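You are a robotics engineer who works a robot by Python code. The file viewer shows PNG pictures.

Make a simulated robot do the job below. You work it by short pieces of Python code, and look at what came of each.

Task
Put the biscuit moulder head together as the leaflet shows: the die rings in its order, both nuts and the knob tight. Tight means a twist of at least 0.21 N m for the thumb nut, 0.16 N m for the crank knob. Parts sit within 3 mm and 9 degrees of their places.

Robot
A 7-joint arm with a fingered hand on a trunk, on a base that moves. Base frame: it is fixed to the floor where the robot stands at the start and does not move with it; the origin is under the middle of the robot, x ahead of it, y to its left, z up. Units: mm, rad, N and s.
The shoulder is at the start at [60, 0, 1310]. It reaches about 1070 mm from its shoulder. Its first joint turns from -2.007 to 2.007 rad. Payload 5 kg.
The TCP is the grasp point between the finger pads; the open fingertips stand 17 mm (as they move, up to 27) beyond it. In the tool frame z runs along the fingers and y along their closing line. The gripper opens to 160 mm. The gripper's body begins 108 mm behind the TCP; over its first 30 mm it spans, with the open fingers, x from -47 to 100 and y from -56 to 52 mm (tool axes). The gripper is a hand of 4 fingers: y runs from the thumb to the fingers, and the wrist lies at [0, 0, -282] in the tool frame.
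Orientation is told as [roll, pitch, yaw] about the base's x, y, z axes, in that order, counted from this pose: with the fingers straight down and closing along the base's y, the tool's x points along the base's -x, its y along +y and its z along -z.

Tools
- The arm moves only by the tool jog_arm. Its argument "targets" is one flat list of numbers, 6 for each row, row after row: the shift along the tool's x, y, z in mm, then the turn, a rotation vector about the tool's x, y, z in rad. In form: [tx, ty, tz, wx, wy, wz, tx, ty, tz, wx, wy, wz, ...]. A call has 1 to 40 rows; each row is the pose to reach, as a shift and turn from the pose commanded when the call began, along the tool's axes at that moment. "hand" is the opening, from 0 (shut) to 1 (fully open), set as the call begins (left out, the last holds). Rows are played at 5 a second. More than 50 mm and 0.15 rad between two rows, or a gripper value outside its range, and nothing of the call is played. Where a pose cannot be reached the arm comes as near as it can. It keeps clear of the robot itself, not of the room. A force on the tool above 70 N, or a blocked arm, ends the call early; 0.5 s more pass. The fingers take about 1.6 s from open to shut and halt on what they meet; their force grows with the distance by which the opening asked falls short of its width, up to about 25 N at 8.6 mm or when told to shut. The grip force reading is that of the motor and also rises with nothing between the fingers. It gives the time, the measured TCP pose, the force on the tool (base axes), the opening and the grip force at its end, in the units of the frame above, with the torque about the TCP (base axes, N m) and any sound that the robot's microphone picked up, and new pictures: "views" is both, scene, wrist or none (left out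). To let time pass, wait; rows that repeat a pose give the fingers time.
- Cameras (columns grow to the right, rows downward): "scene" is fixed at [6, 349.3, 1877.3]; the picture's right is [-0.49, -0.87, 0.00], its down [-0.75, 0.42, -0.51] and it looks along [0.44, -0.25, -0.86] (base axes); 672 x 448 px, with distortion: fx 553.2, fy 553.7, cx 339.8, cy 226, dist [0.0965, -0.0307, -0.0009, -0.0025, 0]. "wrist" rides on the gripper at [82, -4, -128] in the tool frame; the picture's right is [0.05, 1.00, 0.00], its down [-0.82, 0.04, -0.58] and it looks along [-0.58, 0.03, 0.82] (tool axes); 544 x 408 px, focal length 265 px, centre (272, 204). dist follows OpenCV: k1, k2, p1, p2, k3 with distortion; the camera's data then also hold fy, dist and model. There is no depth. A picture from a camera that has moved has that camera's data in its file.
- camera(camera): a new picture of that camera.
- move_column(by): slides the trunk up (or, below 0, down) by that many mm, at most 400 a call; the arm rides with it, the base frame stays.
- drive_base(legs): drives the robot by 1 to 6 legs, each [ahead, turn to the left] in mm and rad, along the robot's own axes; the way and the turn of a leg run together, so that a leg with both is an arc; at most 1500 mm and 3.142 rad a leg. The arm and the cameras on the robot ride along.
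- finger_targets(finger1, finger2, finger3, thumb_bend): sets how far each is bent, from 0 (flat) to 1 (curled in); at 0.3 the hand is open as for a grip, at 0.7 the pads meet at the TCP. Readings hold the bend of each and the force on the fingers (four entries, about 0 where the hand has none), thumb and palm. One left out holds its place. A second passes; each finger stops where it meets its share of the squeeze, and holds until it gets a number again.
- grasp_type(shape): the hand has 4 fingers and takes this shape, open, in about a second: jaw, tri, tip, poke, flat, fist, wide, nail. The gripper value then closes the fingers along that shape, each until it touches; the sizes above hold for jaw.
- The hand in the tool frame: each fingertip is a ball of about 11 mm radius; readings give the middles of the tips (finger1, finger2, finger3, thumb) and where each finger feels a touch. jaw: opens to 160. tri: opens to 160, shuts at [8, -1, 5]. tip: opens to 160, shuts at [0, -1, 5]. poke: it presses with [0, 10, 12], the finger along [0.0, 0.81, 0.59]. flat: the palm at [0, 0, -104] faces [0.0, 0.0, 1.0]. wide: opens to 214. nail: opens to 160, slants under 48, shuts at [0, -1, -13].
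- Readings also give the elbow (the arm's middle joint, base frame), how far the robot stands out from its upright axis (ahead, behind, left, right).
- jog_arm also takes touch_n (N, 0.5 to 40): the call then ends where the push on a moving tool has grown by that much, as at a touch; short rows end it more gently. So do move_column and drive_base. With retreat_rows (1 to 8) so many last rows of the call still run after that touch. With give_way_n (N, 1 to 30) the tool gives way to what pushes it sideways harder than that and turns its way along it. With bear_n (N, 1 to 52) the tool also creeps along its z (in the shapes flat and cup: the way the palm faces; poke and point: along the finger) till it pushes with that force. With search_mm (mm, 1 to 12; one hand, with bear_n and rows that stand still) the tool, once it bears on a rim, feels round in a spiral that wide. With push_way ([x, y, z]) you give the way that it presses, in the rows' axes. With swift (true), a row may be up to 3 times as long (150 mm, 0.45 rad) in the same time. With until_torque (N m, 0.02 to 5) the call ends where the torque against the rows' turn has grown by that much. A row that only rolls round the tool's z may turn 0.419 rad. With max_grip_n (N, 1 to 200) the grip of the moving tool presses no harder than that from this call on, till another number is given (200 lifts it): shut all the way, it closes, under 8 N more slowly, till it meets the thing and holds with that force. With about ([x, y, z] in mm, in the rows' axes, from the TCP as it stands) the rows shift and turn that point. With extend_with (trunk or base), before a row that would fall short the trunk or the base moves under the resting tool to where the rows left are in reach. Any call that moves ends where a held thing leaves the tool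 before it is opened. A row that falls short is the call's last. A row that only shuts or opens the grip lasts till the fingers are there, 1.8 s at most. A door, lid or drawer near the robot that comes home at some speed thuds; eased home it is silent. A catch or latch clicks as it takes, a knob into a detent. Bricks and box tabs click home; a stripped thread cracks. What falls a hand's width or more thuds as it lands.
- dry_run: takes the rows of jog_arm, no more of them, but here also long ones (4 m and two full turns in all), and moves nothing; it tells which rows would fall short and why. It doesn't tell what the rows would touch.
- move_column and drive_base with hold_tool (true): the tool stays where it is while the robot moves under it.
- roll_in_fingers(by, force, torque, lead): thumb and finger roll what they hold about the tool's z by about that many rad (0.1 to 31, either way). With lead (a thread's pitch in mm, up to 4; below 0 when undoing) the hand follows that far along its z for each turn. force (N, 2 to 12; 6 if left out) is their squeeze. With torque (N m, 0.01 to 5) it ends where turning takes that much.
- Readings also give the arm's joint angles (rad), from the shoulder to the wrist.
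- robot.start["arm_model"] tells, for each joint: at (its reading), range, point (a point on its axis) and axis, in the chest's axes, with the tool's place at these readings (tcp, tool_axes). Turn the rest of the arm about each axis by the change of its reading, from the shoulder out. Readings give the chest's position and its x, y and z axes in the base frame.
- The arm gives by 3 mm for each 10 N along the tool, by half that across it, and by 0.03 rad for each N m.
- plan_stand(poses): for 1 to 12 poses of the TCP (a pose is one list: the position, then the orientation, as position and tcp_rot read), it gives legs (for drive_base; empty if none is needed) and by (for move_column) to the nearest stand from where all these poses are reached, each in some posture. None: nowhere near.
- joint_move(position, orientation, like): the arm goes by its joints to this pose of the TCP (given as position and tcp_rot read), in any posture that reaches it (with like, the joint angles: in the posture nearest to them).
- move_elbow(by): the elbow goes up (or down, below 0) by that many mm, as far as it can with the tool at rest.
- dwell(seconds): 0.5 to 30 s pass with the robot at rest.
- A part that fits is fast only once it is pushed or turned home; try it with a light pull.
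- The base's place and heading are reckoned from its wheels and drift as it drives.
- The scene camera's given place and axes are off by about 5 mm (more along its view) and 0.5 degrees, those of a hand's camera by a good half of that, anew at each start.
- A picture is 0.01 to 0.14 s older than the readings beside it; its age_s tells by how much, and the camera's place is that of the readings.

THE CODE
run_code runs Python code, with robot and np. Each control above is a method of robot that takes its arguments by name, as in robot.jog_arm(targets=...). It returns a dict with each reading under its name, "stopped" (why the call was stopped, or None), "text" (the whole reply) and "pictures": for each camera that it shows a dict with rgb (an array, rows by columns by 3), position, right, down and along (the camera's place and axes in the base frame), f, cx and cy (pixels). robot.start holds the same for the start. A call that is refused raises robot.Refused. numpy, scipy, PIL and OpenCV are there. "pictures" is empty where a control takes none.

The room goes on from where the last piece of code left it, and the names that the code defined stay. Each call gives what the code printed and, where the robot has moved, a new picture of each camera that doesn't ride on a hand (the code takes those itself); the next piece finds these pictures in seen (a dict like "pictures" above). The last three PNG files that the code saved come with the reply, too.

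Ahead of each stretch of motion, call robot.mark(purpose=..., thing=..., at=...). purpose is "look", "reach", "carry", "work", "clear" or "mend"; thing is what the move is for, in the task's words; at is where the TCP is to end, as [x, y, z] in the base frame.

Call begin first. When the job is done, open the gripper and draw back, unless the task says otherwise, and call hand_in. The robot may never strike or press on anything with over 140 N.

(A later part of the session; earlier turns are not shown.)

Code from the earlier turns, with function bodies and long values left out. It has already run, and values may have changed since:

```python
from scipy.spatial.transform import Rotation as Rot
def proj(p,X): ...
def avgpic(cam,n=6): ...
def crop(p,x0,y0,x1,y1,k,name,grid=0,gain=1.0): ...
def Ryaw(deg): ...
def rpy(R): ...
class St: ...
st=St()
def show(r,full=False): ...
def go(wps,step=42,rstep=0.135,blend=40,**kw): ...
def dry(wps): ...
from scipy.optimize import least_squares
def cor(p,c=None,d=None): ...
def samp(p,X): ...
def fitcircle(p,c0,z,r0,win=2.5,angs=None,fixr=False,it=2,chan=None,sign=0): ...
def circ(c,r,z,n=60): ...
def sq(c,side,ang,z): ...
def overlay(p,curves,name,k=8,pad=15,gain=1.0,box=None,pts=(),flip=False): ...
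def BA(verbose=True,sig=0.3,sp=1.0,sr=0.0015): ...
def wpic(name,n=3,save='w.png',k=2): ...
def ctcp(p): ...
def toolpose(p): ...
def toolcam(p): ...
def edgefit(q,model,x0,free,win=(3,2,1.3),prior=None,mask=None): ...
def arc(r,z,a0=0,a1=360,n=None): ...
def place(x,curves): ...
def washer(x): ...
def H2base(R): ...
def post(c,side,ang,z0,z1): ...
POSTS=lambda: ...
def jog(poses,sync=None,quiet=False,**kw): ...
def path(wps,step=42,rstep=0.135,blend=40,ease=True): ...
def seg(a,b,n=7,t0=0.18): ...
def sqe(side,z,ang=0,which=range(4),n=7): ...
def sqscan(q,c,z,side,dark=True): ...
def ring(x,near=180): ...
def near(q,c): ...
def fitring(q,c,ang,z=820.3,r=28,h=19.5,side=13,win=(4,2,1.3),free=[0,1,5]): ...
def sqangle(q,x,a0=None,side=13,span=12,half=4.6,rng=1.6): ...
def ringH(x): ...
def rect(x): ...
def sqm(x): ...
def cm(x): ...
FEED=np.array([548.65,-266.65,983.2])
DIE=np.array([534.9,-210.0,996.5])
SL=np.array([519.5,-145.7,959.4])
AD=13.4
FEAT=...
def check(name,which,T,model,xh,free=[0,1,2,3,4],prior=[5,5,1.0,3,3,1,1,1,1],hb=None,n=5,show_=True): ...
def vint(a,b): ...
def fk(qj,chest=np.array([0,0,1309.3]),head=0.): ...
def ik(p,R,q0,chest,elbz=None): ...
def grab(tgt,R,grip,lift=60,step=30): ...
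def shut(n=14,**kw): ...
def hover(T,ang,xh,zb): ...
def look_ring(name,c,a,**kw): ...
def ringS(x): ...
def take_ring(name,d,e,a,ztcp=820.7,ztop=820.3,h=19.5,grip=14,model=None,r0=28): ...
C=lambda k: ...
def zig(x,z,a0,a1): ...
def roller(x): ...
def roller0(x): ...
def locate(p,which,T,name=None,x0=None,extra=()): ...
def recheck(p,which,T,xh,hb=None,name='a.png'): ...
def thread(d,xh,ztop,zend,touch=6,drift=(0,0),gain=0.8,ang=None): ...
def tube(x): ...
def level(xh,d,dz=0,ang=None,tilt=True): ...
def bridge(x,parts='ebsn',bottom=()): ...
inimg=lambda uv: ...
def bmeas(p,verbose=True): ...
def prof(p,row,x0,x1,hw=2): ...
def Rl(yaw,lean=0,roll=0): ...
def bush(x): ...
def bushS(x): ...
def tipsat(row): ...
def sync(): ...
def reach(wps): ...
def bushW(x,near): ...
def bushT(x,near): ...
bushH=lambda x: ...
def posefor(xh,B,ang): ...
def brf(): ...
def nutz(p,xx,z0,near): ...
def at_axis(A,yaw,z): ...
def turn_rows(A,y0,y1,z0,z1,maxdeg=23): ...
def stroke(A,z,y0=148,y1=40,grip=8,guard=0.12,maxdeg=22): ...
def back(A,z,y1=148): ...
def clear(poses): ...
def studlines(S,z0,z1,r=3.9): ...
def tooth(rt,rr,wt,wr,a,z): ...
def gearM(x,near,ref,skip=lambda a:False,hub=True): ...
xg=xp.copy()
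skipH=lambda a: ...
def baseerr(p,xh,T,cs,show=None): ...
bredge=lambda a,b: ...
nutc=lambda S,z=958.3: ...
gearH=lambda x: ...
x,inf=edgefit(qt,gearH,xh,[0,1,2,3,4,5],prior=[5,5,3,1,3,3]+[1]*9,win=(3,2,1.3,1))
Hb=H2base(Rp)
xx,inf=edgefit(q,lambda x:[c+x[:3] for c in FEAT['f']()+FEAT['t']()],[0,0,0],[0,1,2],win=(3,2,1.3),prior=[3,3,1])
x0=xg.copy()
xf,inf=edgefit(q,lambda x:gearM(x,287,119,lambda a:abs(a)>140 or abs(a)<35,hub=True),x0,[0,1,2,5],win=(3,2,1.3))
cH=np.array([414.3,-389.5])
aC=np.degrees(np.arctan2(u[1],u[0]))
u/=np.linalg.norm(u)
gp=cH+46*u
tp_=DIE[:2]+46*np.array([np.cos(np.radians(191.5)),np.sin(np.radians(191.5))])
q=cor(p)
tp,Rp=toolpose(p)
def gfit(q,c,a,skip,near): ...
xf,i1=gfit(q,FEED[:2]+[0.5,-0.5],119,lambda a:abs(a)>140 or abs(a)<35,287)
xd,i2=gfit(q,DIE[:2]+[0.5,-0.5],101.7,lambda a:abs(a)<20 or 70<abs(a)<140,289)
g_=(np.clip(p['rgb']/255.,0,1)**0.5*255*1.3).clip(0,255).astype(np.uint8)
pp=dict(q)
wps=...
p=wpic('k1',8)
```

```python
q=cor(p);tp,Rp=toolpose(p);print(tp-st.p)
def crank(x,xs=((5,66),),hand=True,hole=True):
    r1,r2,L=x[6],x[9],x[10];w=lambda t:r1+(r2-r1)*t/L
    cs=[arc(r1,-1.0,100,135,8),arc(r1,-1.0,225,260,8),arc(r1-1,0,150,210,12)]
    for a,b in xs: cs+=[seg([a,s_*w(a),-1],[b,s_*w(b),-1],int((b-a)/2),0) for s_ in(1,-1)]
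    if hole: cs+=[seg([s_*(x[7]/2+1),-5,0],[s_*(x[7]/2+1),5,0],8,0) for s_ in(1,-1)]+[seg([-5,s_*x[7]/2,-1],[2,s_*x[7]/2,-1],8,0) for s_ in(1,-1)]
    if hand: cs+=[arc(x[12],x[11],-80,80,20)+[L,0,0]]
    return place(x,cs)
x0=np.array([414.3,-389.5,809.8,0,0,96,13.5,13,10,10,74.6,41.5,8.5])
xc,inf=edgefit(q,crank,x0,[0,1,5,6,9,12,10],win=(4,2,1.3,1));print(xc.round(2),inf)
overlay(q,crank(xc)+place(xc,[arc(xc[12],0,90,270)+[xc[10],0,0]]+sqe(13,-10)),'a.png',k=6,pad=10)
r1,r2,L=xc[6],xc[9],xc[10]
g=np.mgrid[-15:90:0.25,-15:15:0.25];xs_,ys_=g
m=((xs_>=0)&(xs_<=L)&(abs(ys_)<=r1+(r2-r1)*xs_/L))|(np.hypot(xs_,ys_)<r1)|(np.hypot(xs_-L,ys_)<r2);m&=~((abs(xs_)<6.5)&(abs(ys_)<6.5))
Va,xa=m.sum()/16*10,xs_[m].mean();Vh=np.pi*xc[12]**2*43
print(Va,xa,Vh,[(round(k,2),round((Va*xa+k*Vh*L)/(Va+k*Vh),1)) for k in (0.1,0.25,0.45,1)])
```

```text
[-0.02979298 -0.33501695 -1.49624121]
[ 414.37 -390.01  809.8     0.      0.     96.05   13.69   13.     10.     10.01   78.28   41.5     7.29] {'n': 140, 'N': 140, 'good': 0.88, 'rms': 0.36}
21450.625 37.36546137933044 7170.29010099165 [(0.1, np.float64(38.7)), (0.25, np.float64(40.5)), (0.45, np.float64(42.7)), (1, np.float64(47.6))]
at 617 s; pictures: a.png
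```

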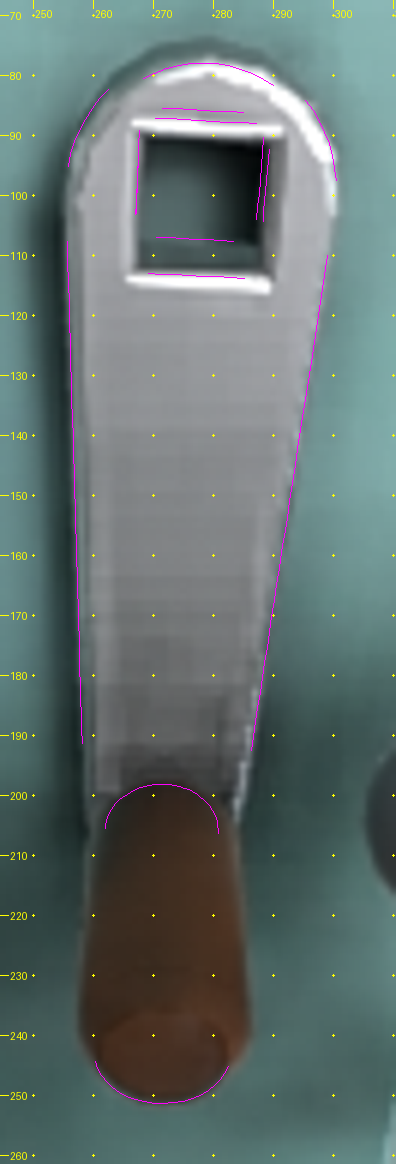

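```python
def crank(x,xs=((5,66),),hand=True,hole=True):
    r1,r2,L=x[6],x[9],x[10];w=lambda t:r1+(r2-r1)*t/L
    cs=[arc(r1,-1.0,100,135,8),arc(r1,-1.0,225,260,8)]
    for a,b in xs: cs+=[seg([a,s_*w(a),-1],[b,s_*w(b),-1],int((b-a)/2),0) for s_ in(1,-1)]
    if hole: cs+=sqe(x[7],-1.0,n=11)
    if hand: cs+=[arc(x[12],x[11],-80,80,20)+[L,0,0]]
    return place(x,cs)
x0=xc.copy();x0[1]+=0.6
xc,inf=edgefit(q,crank,x0,[0,1,5,6,7,9,12,10],win=(1.3,1,1));print(xc.round(2),inf)
R=Ryaw(xc[5]);gp=place(xc,[np.array([[43.,0,0]])])[0][0]
t=np.r_[(gp-H2base(R)@np.array([0,-2,0])-(tp-st.p))[:2],806.3];print(t)
r=go([(t+[0,-1,18],R),(t,R)],step=16,touch_n=4)
if r['stopped']: sync()
r=shut(4)
p=wpic('k2',5);qt=toolcam(p)
crankH=lambda x:crank(x,((3,30),))
x0=xc.copy();x0[:6]=[-43,-2,4.2,0,0,0]
xh,inf=edgefit(qt,crankH,x0,[0,1,2,5],prior=[5,5,1.5,1,2,3]+[1]*7,win=(4,2,1.3,1));print(xh[:6].round(2),inf)
overlay(qt,crankH(xh),'a.png',k=5,pad=15)
```

```text
[ 414.27 -389.15  809.8     0.      0.     96.05   13.79   13.41   10.      9.88   77.44   41.5     7.28] {'n': 140, 'N': 140, 'good': 0.94, 'rms': 0.3}
[ 407.78083726 -346.2677283   806.3       ]
t 619.3 pos [407.5, -346.3, 806.1] rpy(deg) [ 0.2  0.2 96. ] F [-0.7, 0.5, -0.3] M [0.0, 0.03, -0.02] w 34.2 gf 0.0 stop None
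   joints allow a turn about the tool's z of: [3.665, -3.491]
t 621.0 pos [408.2, -346.8, 806.0] rpy(deg) [ 0.1  0.2 96. ] F [-1.1, -0.3, 2.3] M [0.01, -0.02, 0.0] w 14.5 gf 3.7 stop None
   mean force: [-0.27, -0.06, 0.6] | touch: [-, [2.1, 9.6, -3.2], -, [4.8, -14.1, -3.7]] | joints allow a turn about the tool's z of: [3.665, -3.491]
[[29.9, 113.0, -6.0], [0.6, 16.8, -10.6], [-29.8, 113.2, -6.0], [-0.2, -22.4, -13.8]] [0.0, 4.1, 0.0, 0.0, 3.7, 0.1]
[-43.44  -3.01   5.46   0.     0.     0.15] {'n': 106, 'N': 106, 'good': 0.89, 'rms': 0.35}
at 621 s; pictures: scene, w.png, a.png
```

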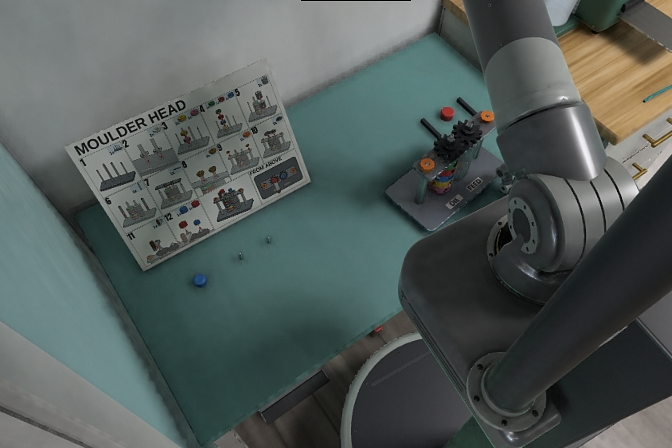

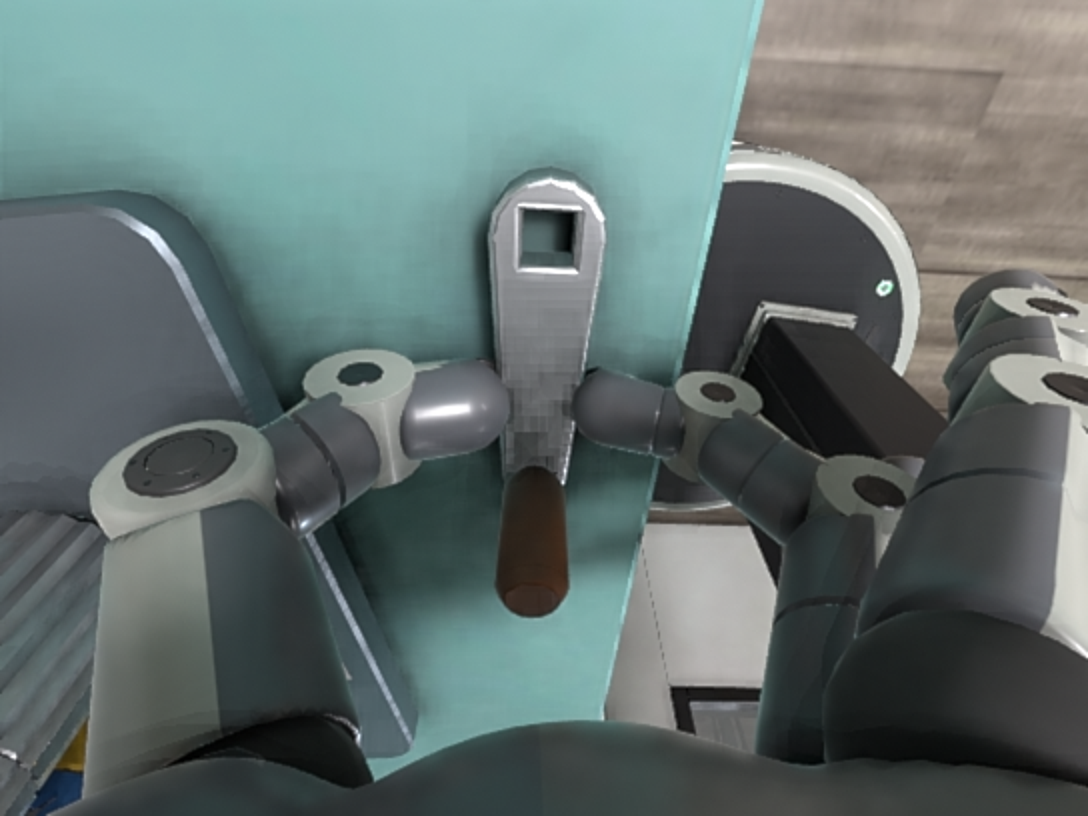

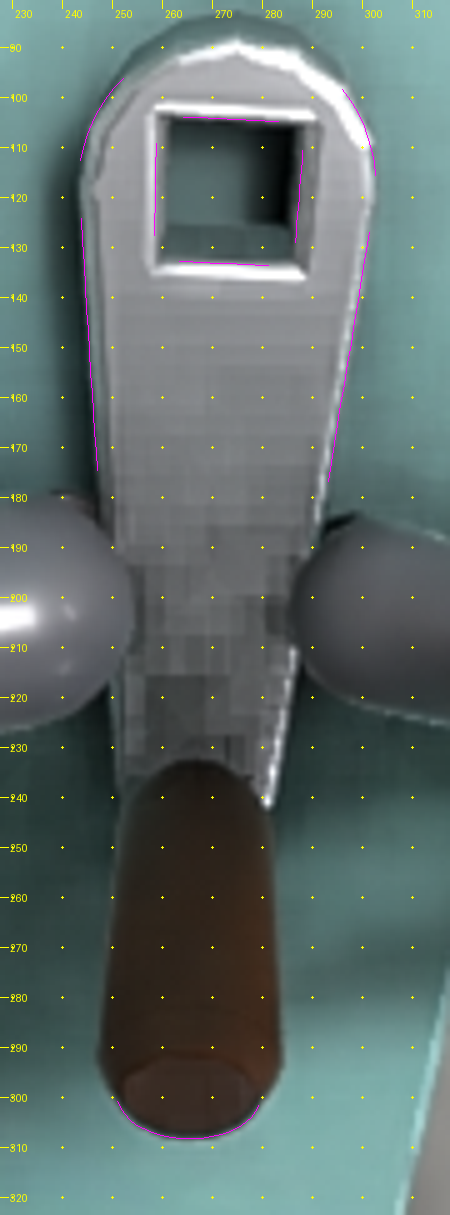

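```python
robot.mark(purpose='carry',thing='crank',at=[493,-220,977])
t=st.p.copy()
r=jog([(t+[0,0,z],st.R) for z in (0.6,1.2,2)])
if not r['stopped']: r=jog([(t+[0,0,z],st.R) for z in (2.6,3.5,5,8,11)],hand=0,max_grip_n=13)
sync();print(r['finger forces'])
p=wpic('k3',5,save=None);qt=toolcam(p)
x,inf=edgefit(qt,crankH,xh,[0,1,2,3,4,5],prior=[5,5,4,1,8,3]+[1]*7,win=(5,3,2,1.3,1));print(x[:6].round(2),inf)
overlay(qt,crankH(x),'a.png',k=5,pad=15)
```

```text
t 622.0 pos [406.9, -347.4, 807.1] rpy(deg) [ 0.1  0.2 96. ] F [-0.2, 0.3, -0.4] M [-0.01, 0.0, -0.02] w 14.1 gf 4.3 stop None
   touch: [-, [5.8, 9.4, -1.5], -, [7.1, -15.0, -1.6]] | joints allow a turn about the tool's z of: [3.665, -3.491]
t 623.2 pos [407.1, -346.0, 817.0] rpy(deg) [ 0.2  0.2 95.9] F [0.2, -0.3, -0.8] M [-0.04, 0.01, 0.01] w 13.6 gf 13.3 stop None
   touch: [-, [6.6, 9.3, -1.0], -, [8.2, -15.3, -1.1]] | joints allow a turn about the tool's z of: [3.665, -3.491]
sync: dp [ 0.01  0.06 -0.15] rpy [-0.    0.   96.05] was [ 0.    0.   96.05]
[0.1, 10.8, 0.0, 0.0, 10.8, 0.1]
[-42.88  -2.98   6.39  -0.28   2.99  -0.34] {'n': 106, 'N': 106, 'good': 0.91, 'rms': 0.33}
at 623 s; pictures: scene, a.png
```

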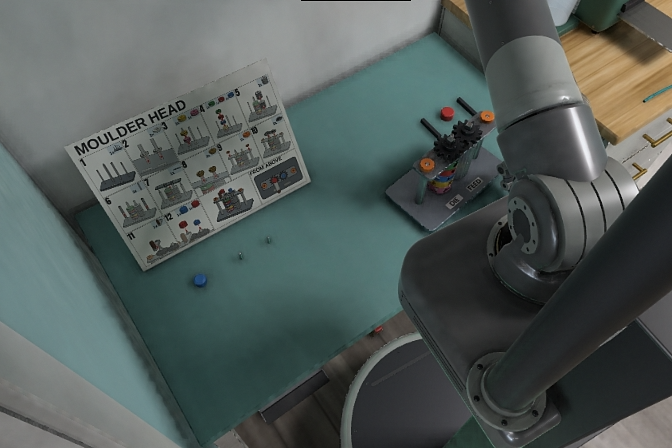

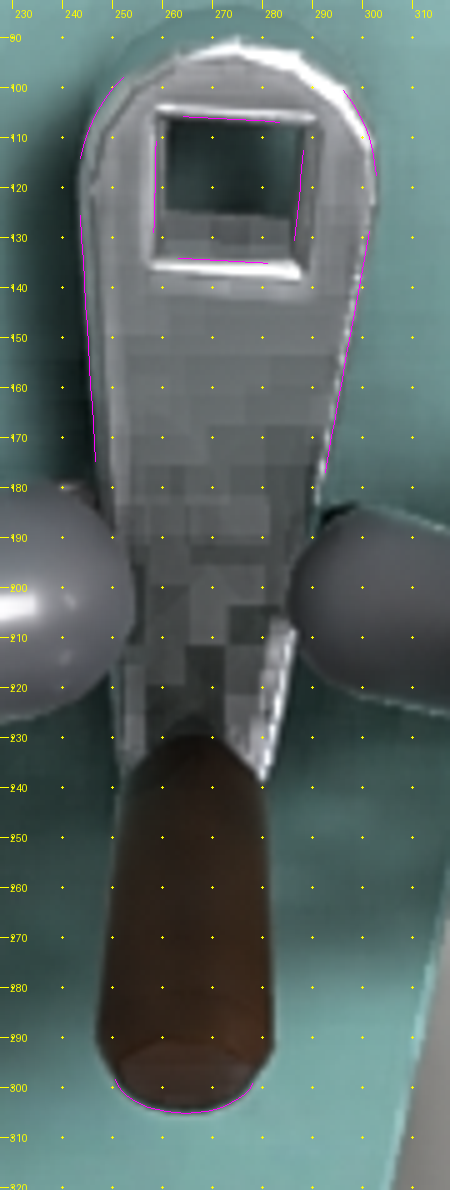

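```python
r=robot.dwell(seconds=1.5);st.r=r;show(r)
p=wpic('k4',5,save=None);qt=toolcam(p)
x2,inf=edgefit(qt,crankH,x,[0,1,2,3,4,5],prior=[5,5,4,1,8,3]+[1]*7,win=(5,3,2,1.3,1));print(x2[:6].round(2),inf)
a=np.hstack([st.pics[n]['rgb'][80:320,230:315] for n in('k2','k3','k4')]);crop(a,0,0,255,240,4,'a.png',10)
```

```text
t 624.7 pos [407.4, -346.2, 816.8] rpy(deg) [ 0.1  0.2 96. ] F [-0.4, 0.0, -0.9] M [0.01, 0.01, 0.01] w 13.6 gf 12.9 stop None
   mean force: [-0.01, -0.1, -0.52] | touch: [-, [6.1, 8.9, -2.5], -, [7.5, -15.6, -0.9]]
[-42.89  -2.99   6.56  -0.27   3.19  -0.32] {'n': 106, 'N': 106, 'good': 0.92, 'rms': 0.3}
at 625 s; pictures: scene, a.png
```

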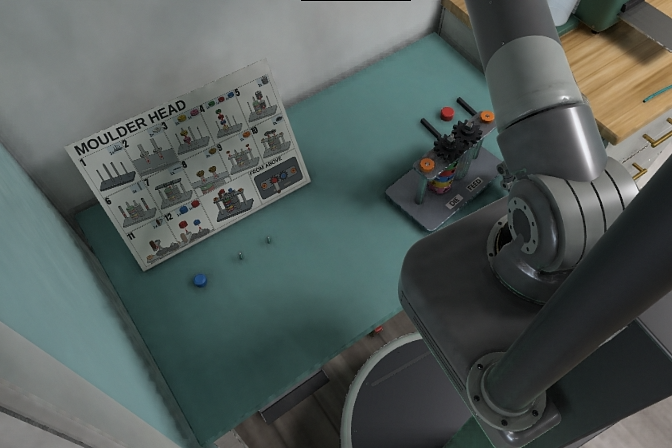

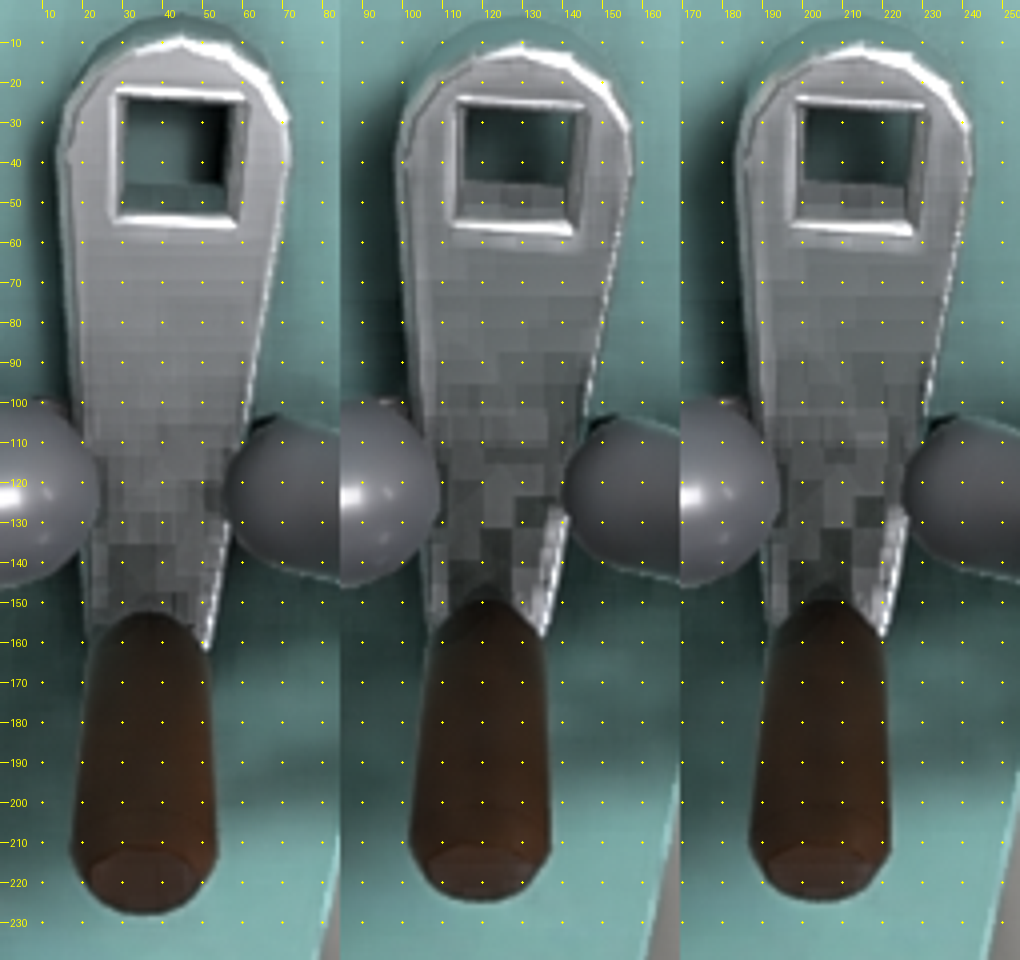

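```python
xh=x2.copy();xh[4]+=0.4
tgt,R=posefor(xh,np.r_[DIE[:2],1001],180+AD);print(tgt,np.degrees(rpy(R)))
wps=[(np.array([412,-340,880.]),Rl(100,3)),(np.array([435,-290,1012.]),Rl(145,3)),(np.r_[tgt[:2]+[-4,-6],1016],Rl(188,3)),(tgt,R)]
print(reach(wps))
r=go(wps,step=26,rstep=0.11)
sync()
p=wpic('k5',6);qt=toolcam(p)
xh2,inf=edgefit(qt,crankH,xh,[0,1,2,3,4,5],prior=[5,5,4,1,8,3]+[1]*7,win=(5,3,2,1.3,1));print(xh2[:6].round(2),inf)
q=cor(p);tp,Rp=toolpose(p);Hb=H2base(Rp)
overlay(q,[c@Hb.T+tp for c in crankH(xh2)]+FEAT['t']()+FEAT['f']()+FEAT['d']()+nutc(SL),'a.png',k=5,pad=15)
```

```text
[ 493.63061502 -223.16807744 1007.150129  ] [   0.26564751   -3.59290592 -166.29940545]
every row is in reach
t 629.0 pos [493.7, -222.7, 1007.0] rpy(deg) [   0.    -3.6 -166.1] F [-0.8, -0.1, -1.6] M [-0.01, -0.01, 0.0] w 13.6 gf 12.9 stop None
   touch: [-, [5.7, 9.0, -1.5], -, [6.1, -15.1, -2.7]] | joints allow a turn about the tool's z of: [4.014, -4.538]
sync: dp [-0.13 -0.03  0.23] rpy [   0.27   -3.59 -166.3 ] was [   0.27   -3.59 -166.3 ]
[-41.04  -3.36  -0.51  -0.19  -2.5   -0.93] {'n': 57, 'N': 106, 'good': 0.6, 'rms': 0.7}
at 629 s; pictures: scene, w.png, a.png
```

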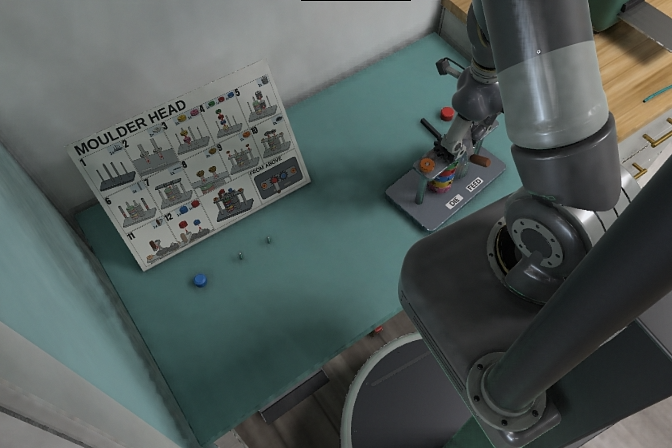

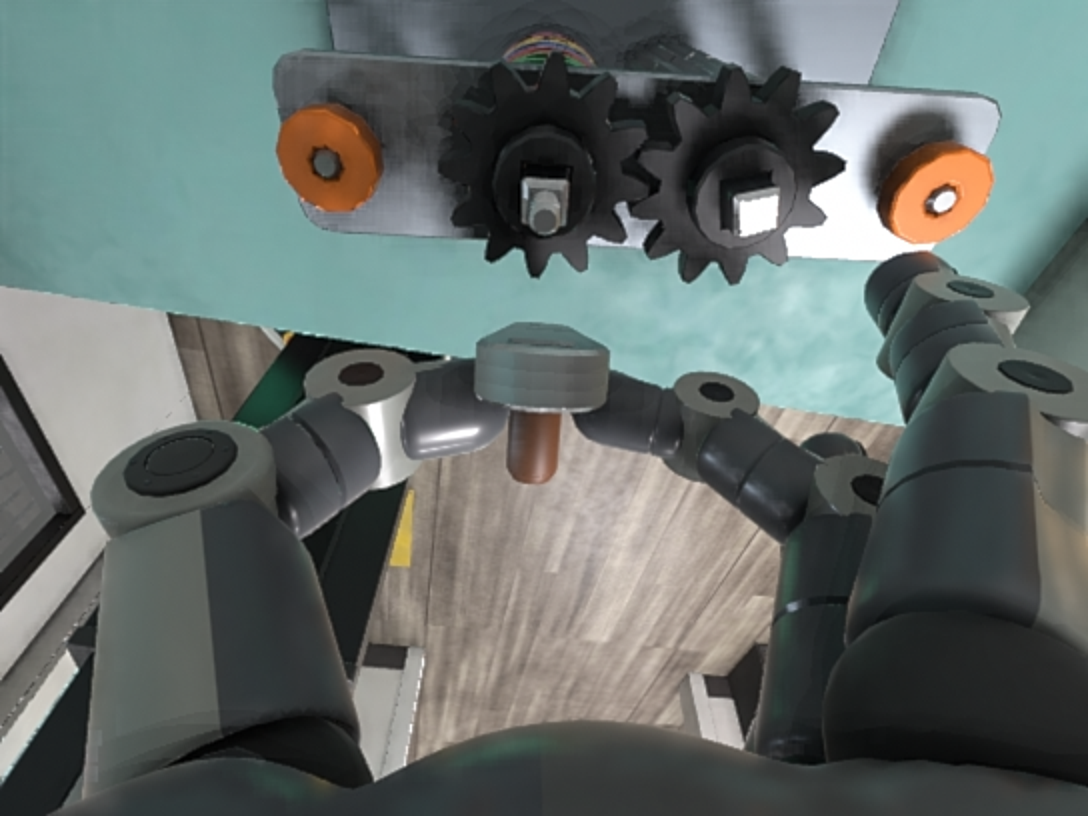

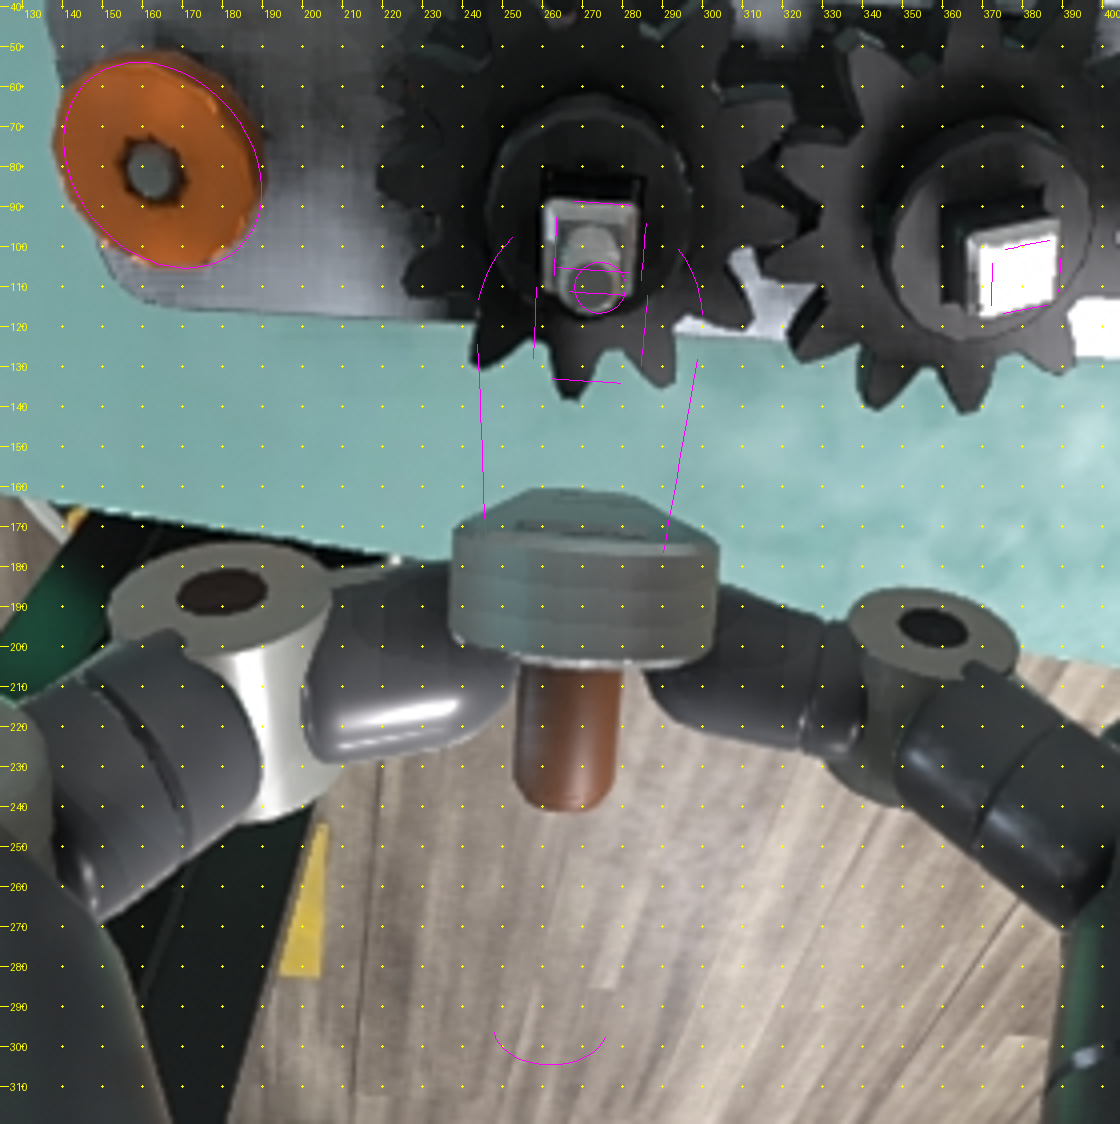

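```python
piv=np.array([-6.5,-3,1.5])
def hang(th,s=36.5,dz=-2.7):
    Rr=Rot.from_euler('y',th,degrees=True).as_matrix();x=xc.copy();x[:3]=piv-Rr@np.array([s,0,dz]);x[3:6]=[0,th,0];return x
pts=np.array([[-13.7,0,-1],[-13.7,0,-9],[87.3,0,-9.5],[77.4-7.3,0,42.5],[77.4-8.7,0,40]])
def res(v): 
    uv=proj(qt,place(hang(*v),[pts])[0])[:,1];return np.r_[uv[0]-202.5,uv[1]-175.5,uv[2]-161,max(uv[3:])-241.5,(v[1]-36.5)*0.3,(v[2]+2.7)*0.5]
sol=least_squares(res,[60,36.5,-2.7]);print(sol.x.round(1),sol.fun.round(1))
xh=hang(*sol.x);W=tp+place(xh,[pts])[0]@Hb.T;print((W-tp).round(1))
full=lambda x:place(x,[arc(13.7,z,90,270) for z in(0,-10)]+[arc(9.9,z,-90,90)+[77.4,0,0] for z in(0,-10)]+[arc(8.7,z,0,360)+[77.4,0,0] for z in(0,41)])
overlay(qt,full(xh),'a.png',k=8,pad=10)
```

```text
[66.2 44.9  0.6] [-1.6  1.7  1.2 -0.9  2.5  1.7]
[[ 33.3  11.4  52.4]
 [ 40.2  13.1  48.7]
 [ -4.5   1.9 -41.2]
 [-41.7  -7.2  -2. ]
 [-38.9  -6.5  -1.9]]
at 629 s; pictures: a.png
```

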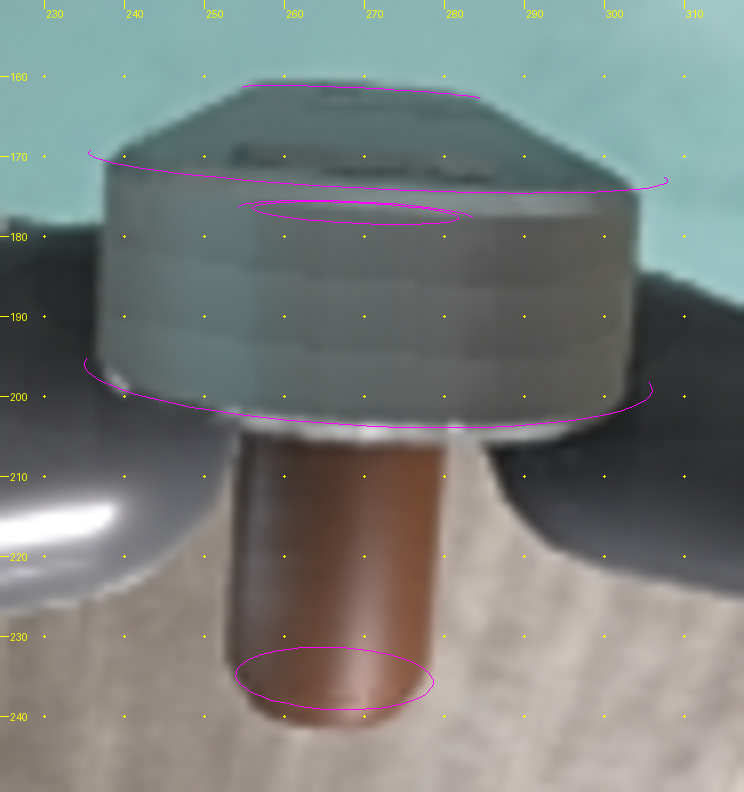

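```python
RL=Ryaw(193.7);PL=np.array([500,80.])
robot.mark(purpose='mend',thing='crank',at=[535,89,807])
wps=[(np.array([462,-100,1035.]),Rl(193.7,2)),(np.array([485,50,990.]),RL),(np.r_[PL,900],RL),(np.r_[PL,858],RL)]
print(reach(wps+[(np.r_[PL+[35,9],806],RL)]))
W0=st.p+place(hang(66),[pts])[0]@H2base(st.R).T;print(W0.round(0))
r=go(wps,step=28)
sync()
p=wpic('k6',5);qt=toolcam(p)
overlay(qt,full(hang(66)),'a.png',k=6,pad=25)
s=avgpic('scene',4);qs=cor(s)
```

```text
every row is in reach
[[ 520. -213. 1054.]
 [ 527. -212. 1050.]
 [ 482. -223.  960.]
 [ 445. -232. 1000.]
 [ 448. -231. 1000.]]
t 633.1 pos [499.4, 79.6, 856.8] rpy(deg) [   0.1    0.1 -166.4] F [0.0, -1.4, -0.9] M [0.0, -0.02, 0.0] w 13.6 gf 12.9 stop None
   touch: [-, [6.0, 8.9, -1.6], -, [6.6, -14.8, -2.1]] | joints allow a turn about the tool's z of: [4.014, -3.142]
sync: dp [ 0.12 -0.05  0.27] rpy [  -0.     0.  -166.3] was [   0.     0.  -166.3]
at 633 s; pictures: scene, w.png, a.png
```

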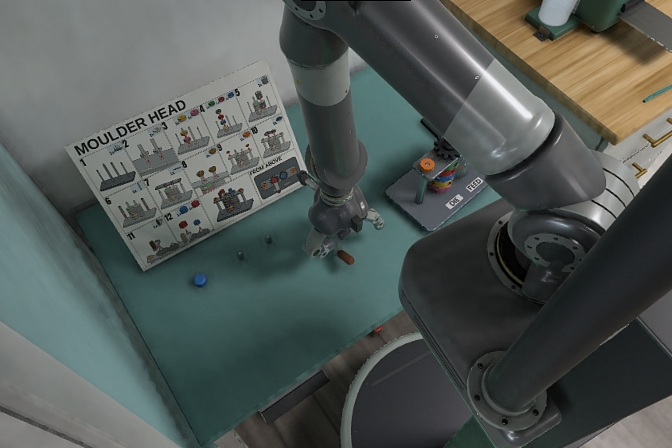

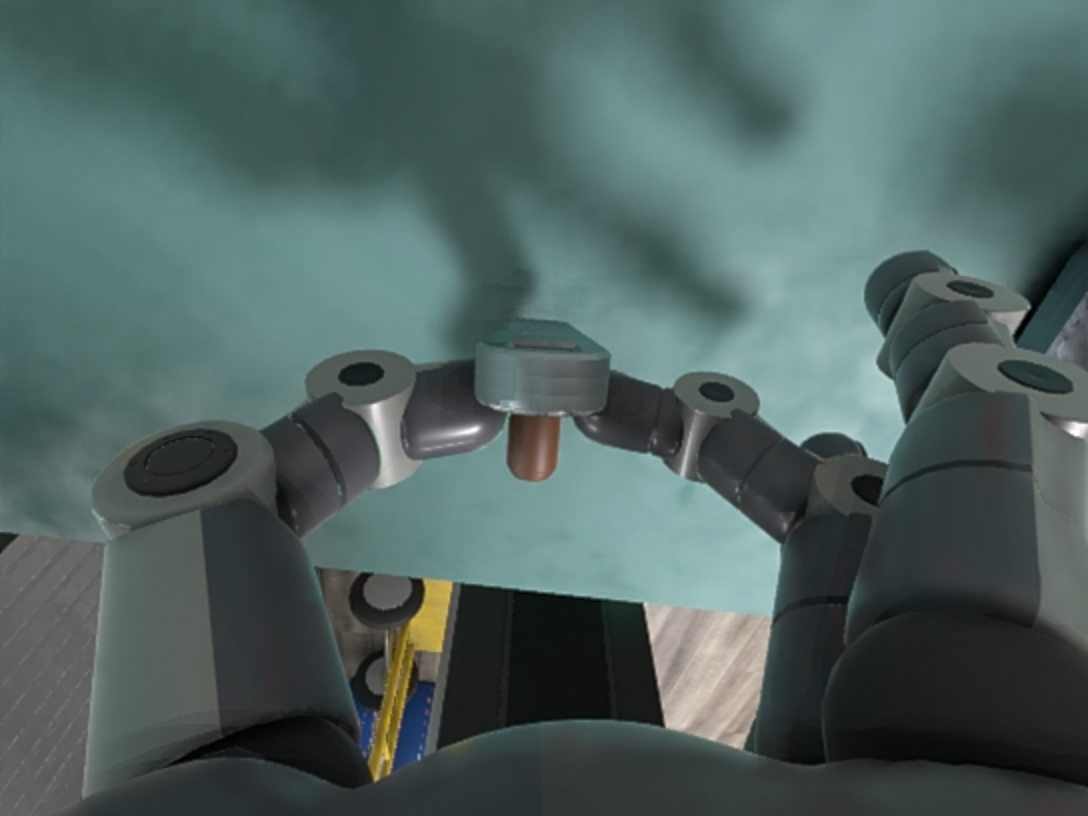

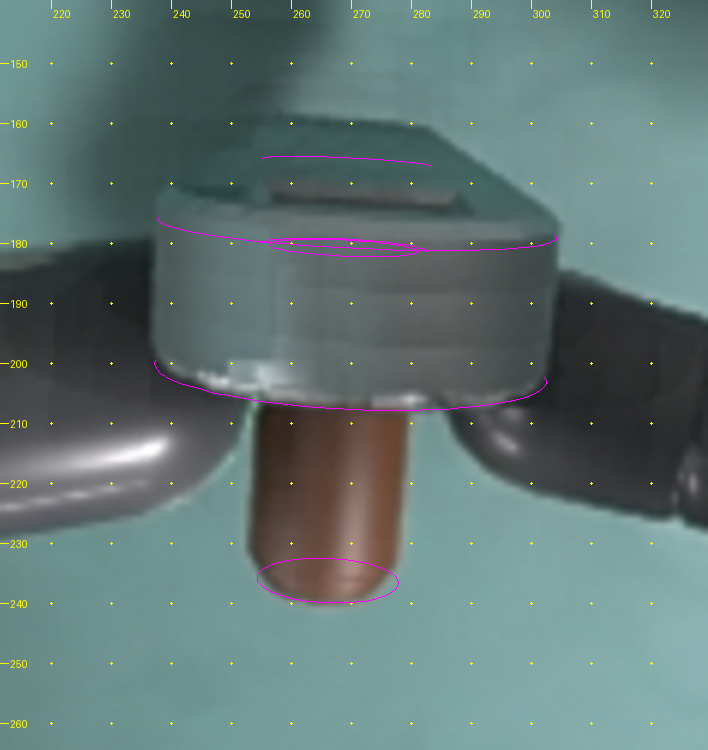

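```python
ux=-H2base(RL)[:,0];rho=51.9;P0=st.p.copy()
rows=[(np.r_[P0[:2],853],RL),(np.r_[P0[:2]+ux[:2]*0.5,849.5],RL)]
for ph in (72,65,57,49,41,33,26,20,15,12,10,8.8):
    a=np.radians(ph);rows.append((np.r_[P0[:2]+ux[:2]*(rho*np.cos(a)-11.2),800+rho*np.sin(a)-1.5],RL))
r=jog(rows,touch_n=4)
sync();print(st.p)
p=wpic('k7',5);qt=toolcam(p)
x0=xc.copy();x0[:6]=[-43,-3,5,0,0,0]
x,inf=edgefit(qt,crankH,x0,[0,1,2,3,4,5],prior=[5,5,4,1,8,3]+[1]*7,win=(5,3,2,1.3,1));print(x[:6].round(2),inf)
```

```text
t 636.6 pos [535.9, 88.9, 813.3] rpy(deg) [   0.5   -0.1 -166.6] F [0.1, -0.5, 1.0] M [-0.17, -0.06, 0.0] w 12.6 gf 12.5 stop stopped in row 13: the force on the tool changed by as much as was asked; the commanded pose now lies on the row's line, as far along as the tool got
   touch: [[29.5, 95.4, 14.5], [3.0, 7.9, -2.1], [-30.5, 95.3, 14.9], [3.3, -15.1, -2.2]] | joints allow a turn about the tool's z of: [4.014, -6.283] | stopped in row 13: the force on the tool changed by as much as was asked; the commanded pose now lies on the row's line, as far along as the tool got
sync: dp [ 0.47  0.19 -0.48] rpy [  -0.    -0.  -166.3] was [   0.     0.  -166.3]
[537.85914466  89.22592365 813.28930717]
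[-44.7   -1.81   7.93   0.22   6.12  -1.54] {'n': 106, 'N': 106, 'good': 0.74, 'rms': 0.51}
at 637 s; pictures: scene, w.png
```

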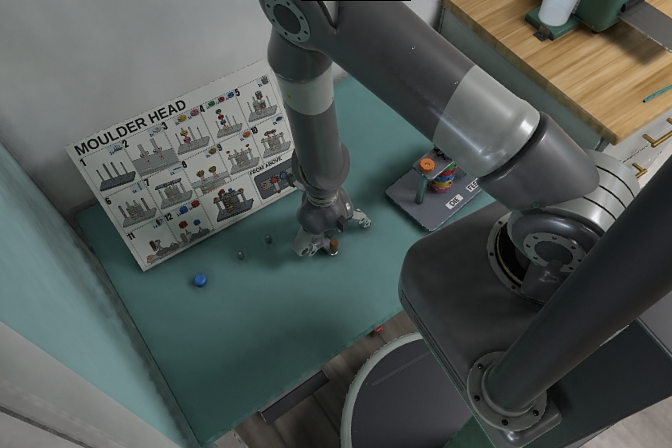

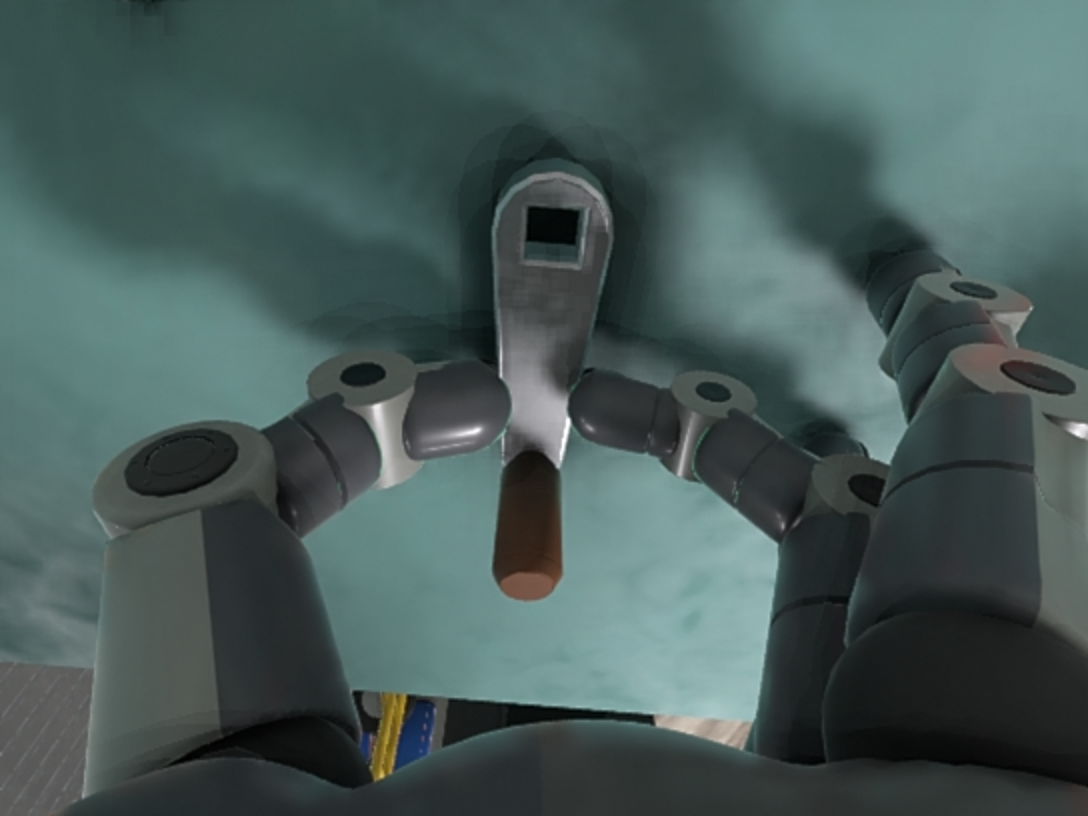

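```python
P1=st.p.copy()
r=jog([(P1,RL),(P1+[0.3,0.1,-2],RL),(P1+[0.6,0.15,-4],RL),(P1+[0.8,0.2,-5.5],RL)],hand=0,max_grip_n=3.5)
sync()
r=jog([(st.p,st.R)],hand=0.19)
p=wpic('k8',5);q=cor(p);tp,Rp=toolpose(p)
x0=xc.copy();x0[:6]=[*(tp+H2base(Rp)@np.array([-44.5,-2,0]))[:2],809.8,0,0,192.5]
xc2,inf=edgefit(q,crankH,x0,[0,1,5],win=(5,3,2,1.3,1));print(xc2[:6].round(2),inf,tp-st.p)
overlay(q,crankH(xc2)+place(xc2,[arc(8.7,0,90,270)+[77.4,0,0]]),'a.png',k=5,pad=15)
```

```text
t 637.9 pos [538.0, 89.7, 808.6] rpy(deg) [   0.7    0.1 -166.4] F [-1.4, 2.0, 5.1] M [-0.16, -0.04, -0.01] w 12.6 gf 3.4 stop None
   touch: [[30.2, 102.4, 9.2], [5.0, 10.0, -0.9], [-29.6, 102.0, 9.9], [2.5, -14.4, -1.9]] | joints allow a turn about the tool's z of: [4.014, -6.283]
sync: dp [ 0.01 -0.1   0.09] rpy [  -0.     0.  -166.3] was [   0.     0.  -166.3]
t 639.8 pos [538.0, 89.7, 808.5] rpy(deg) [   0.7    0.2 -166.5] F [0.1, 0.1, -0.4] M [-0.05, -0.01, -0.01] w 31.5 gf 0.1 stop None
   mean force: [-0.02, 0.17, 0.08] | joints allow a turn about the tool's z of: [4.014, -6.283]
[581.51  99.43 809.8    0.     0.   191.83] {'n': 106, 'N': 106, 'good': 0.49, 'rms': 0.63} [-0.45602547 -1.42265769 -0.12995008]
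at 640 s; pictures: scene, w.png, a.png
```

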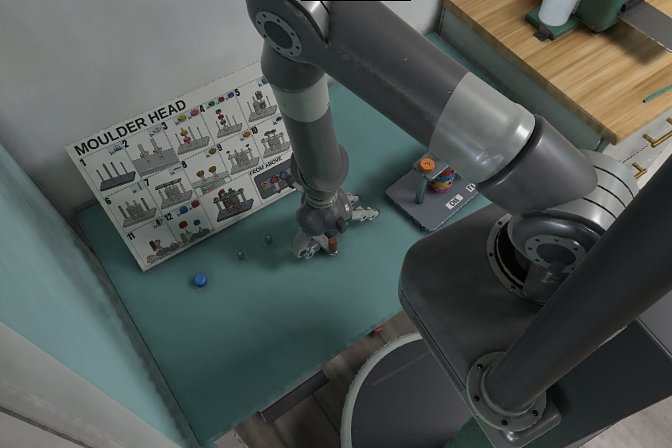

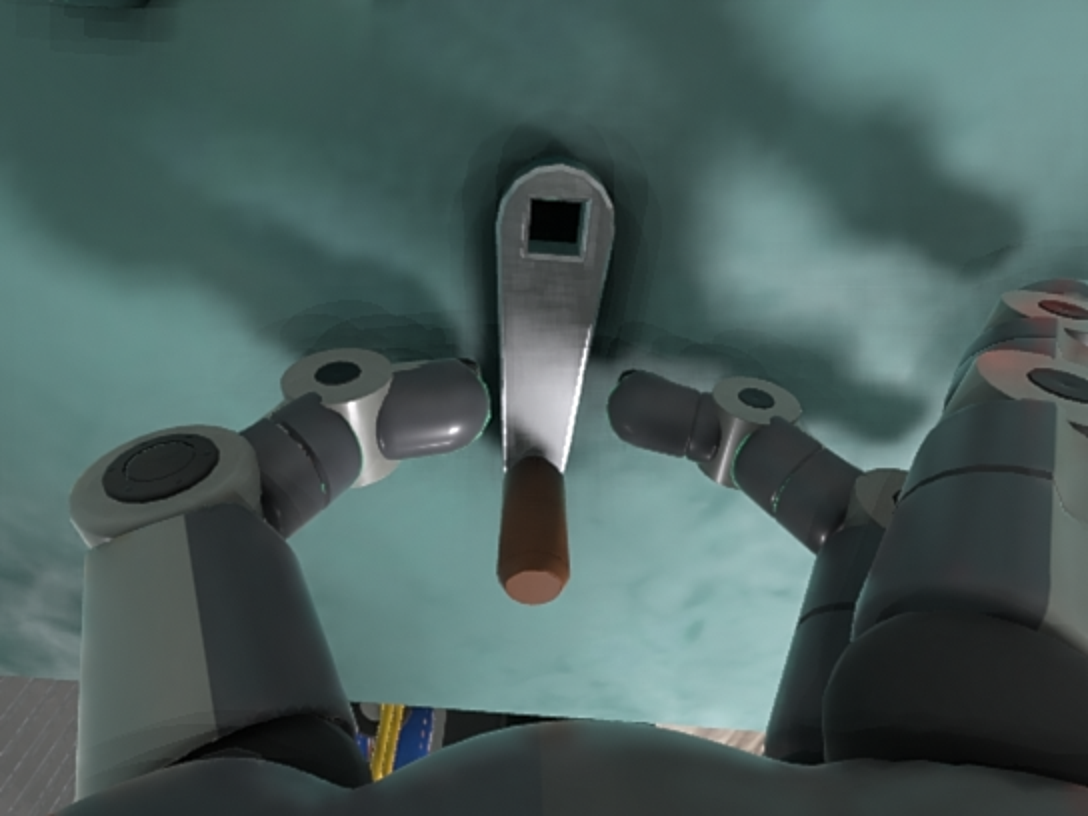

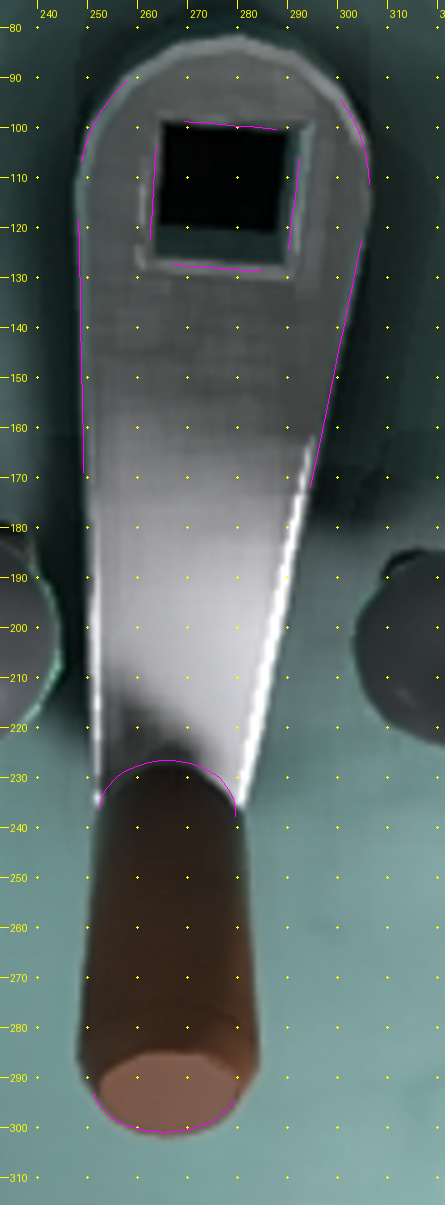

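```python
hc=place(xc2,[np.array([[76.5,0,0]])])[0][0];RH=Ryaw(xc2[5]-90)
robot.mark(purpose='mend',thing='crank',at=[float(round(hc[0])),float(round(hc[1])),826])
t=np.r_[(hc-H2base(RH)@np.array([0,-2,0]))[:2],864]
r=go([(st.p+[0,0,58],Ryaw(190)),(t+[0,0,6],Ryaw(125)),(t,RH)],hand=0.2,blend=25)
p=wpic('k9',6);q=cor(p);tp,Rp=toolpose(p);print(tp-st.p)
crop(p,120,120,320,250,6,'a.png',10,1.2)
```

```text
t 643.2 pos [505.6, 83.6, 864.3] rpy(deg) [  0.1  -0.1 101.9] F [-0.3, 0.0, 0.9] M [-0.03, 0.01, 0.0] w 31.9 gf 0.0 stop None
   joints allow a turn about the tool's z of: [1.222, -6.283]
[ 0.58971058 -0.55696286 -0.04751544]
at 643 s; pictures: scene, w.png, a.png
```

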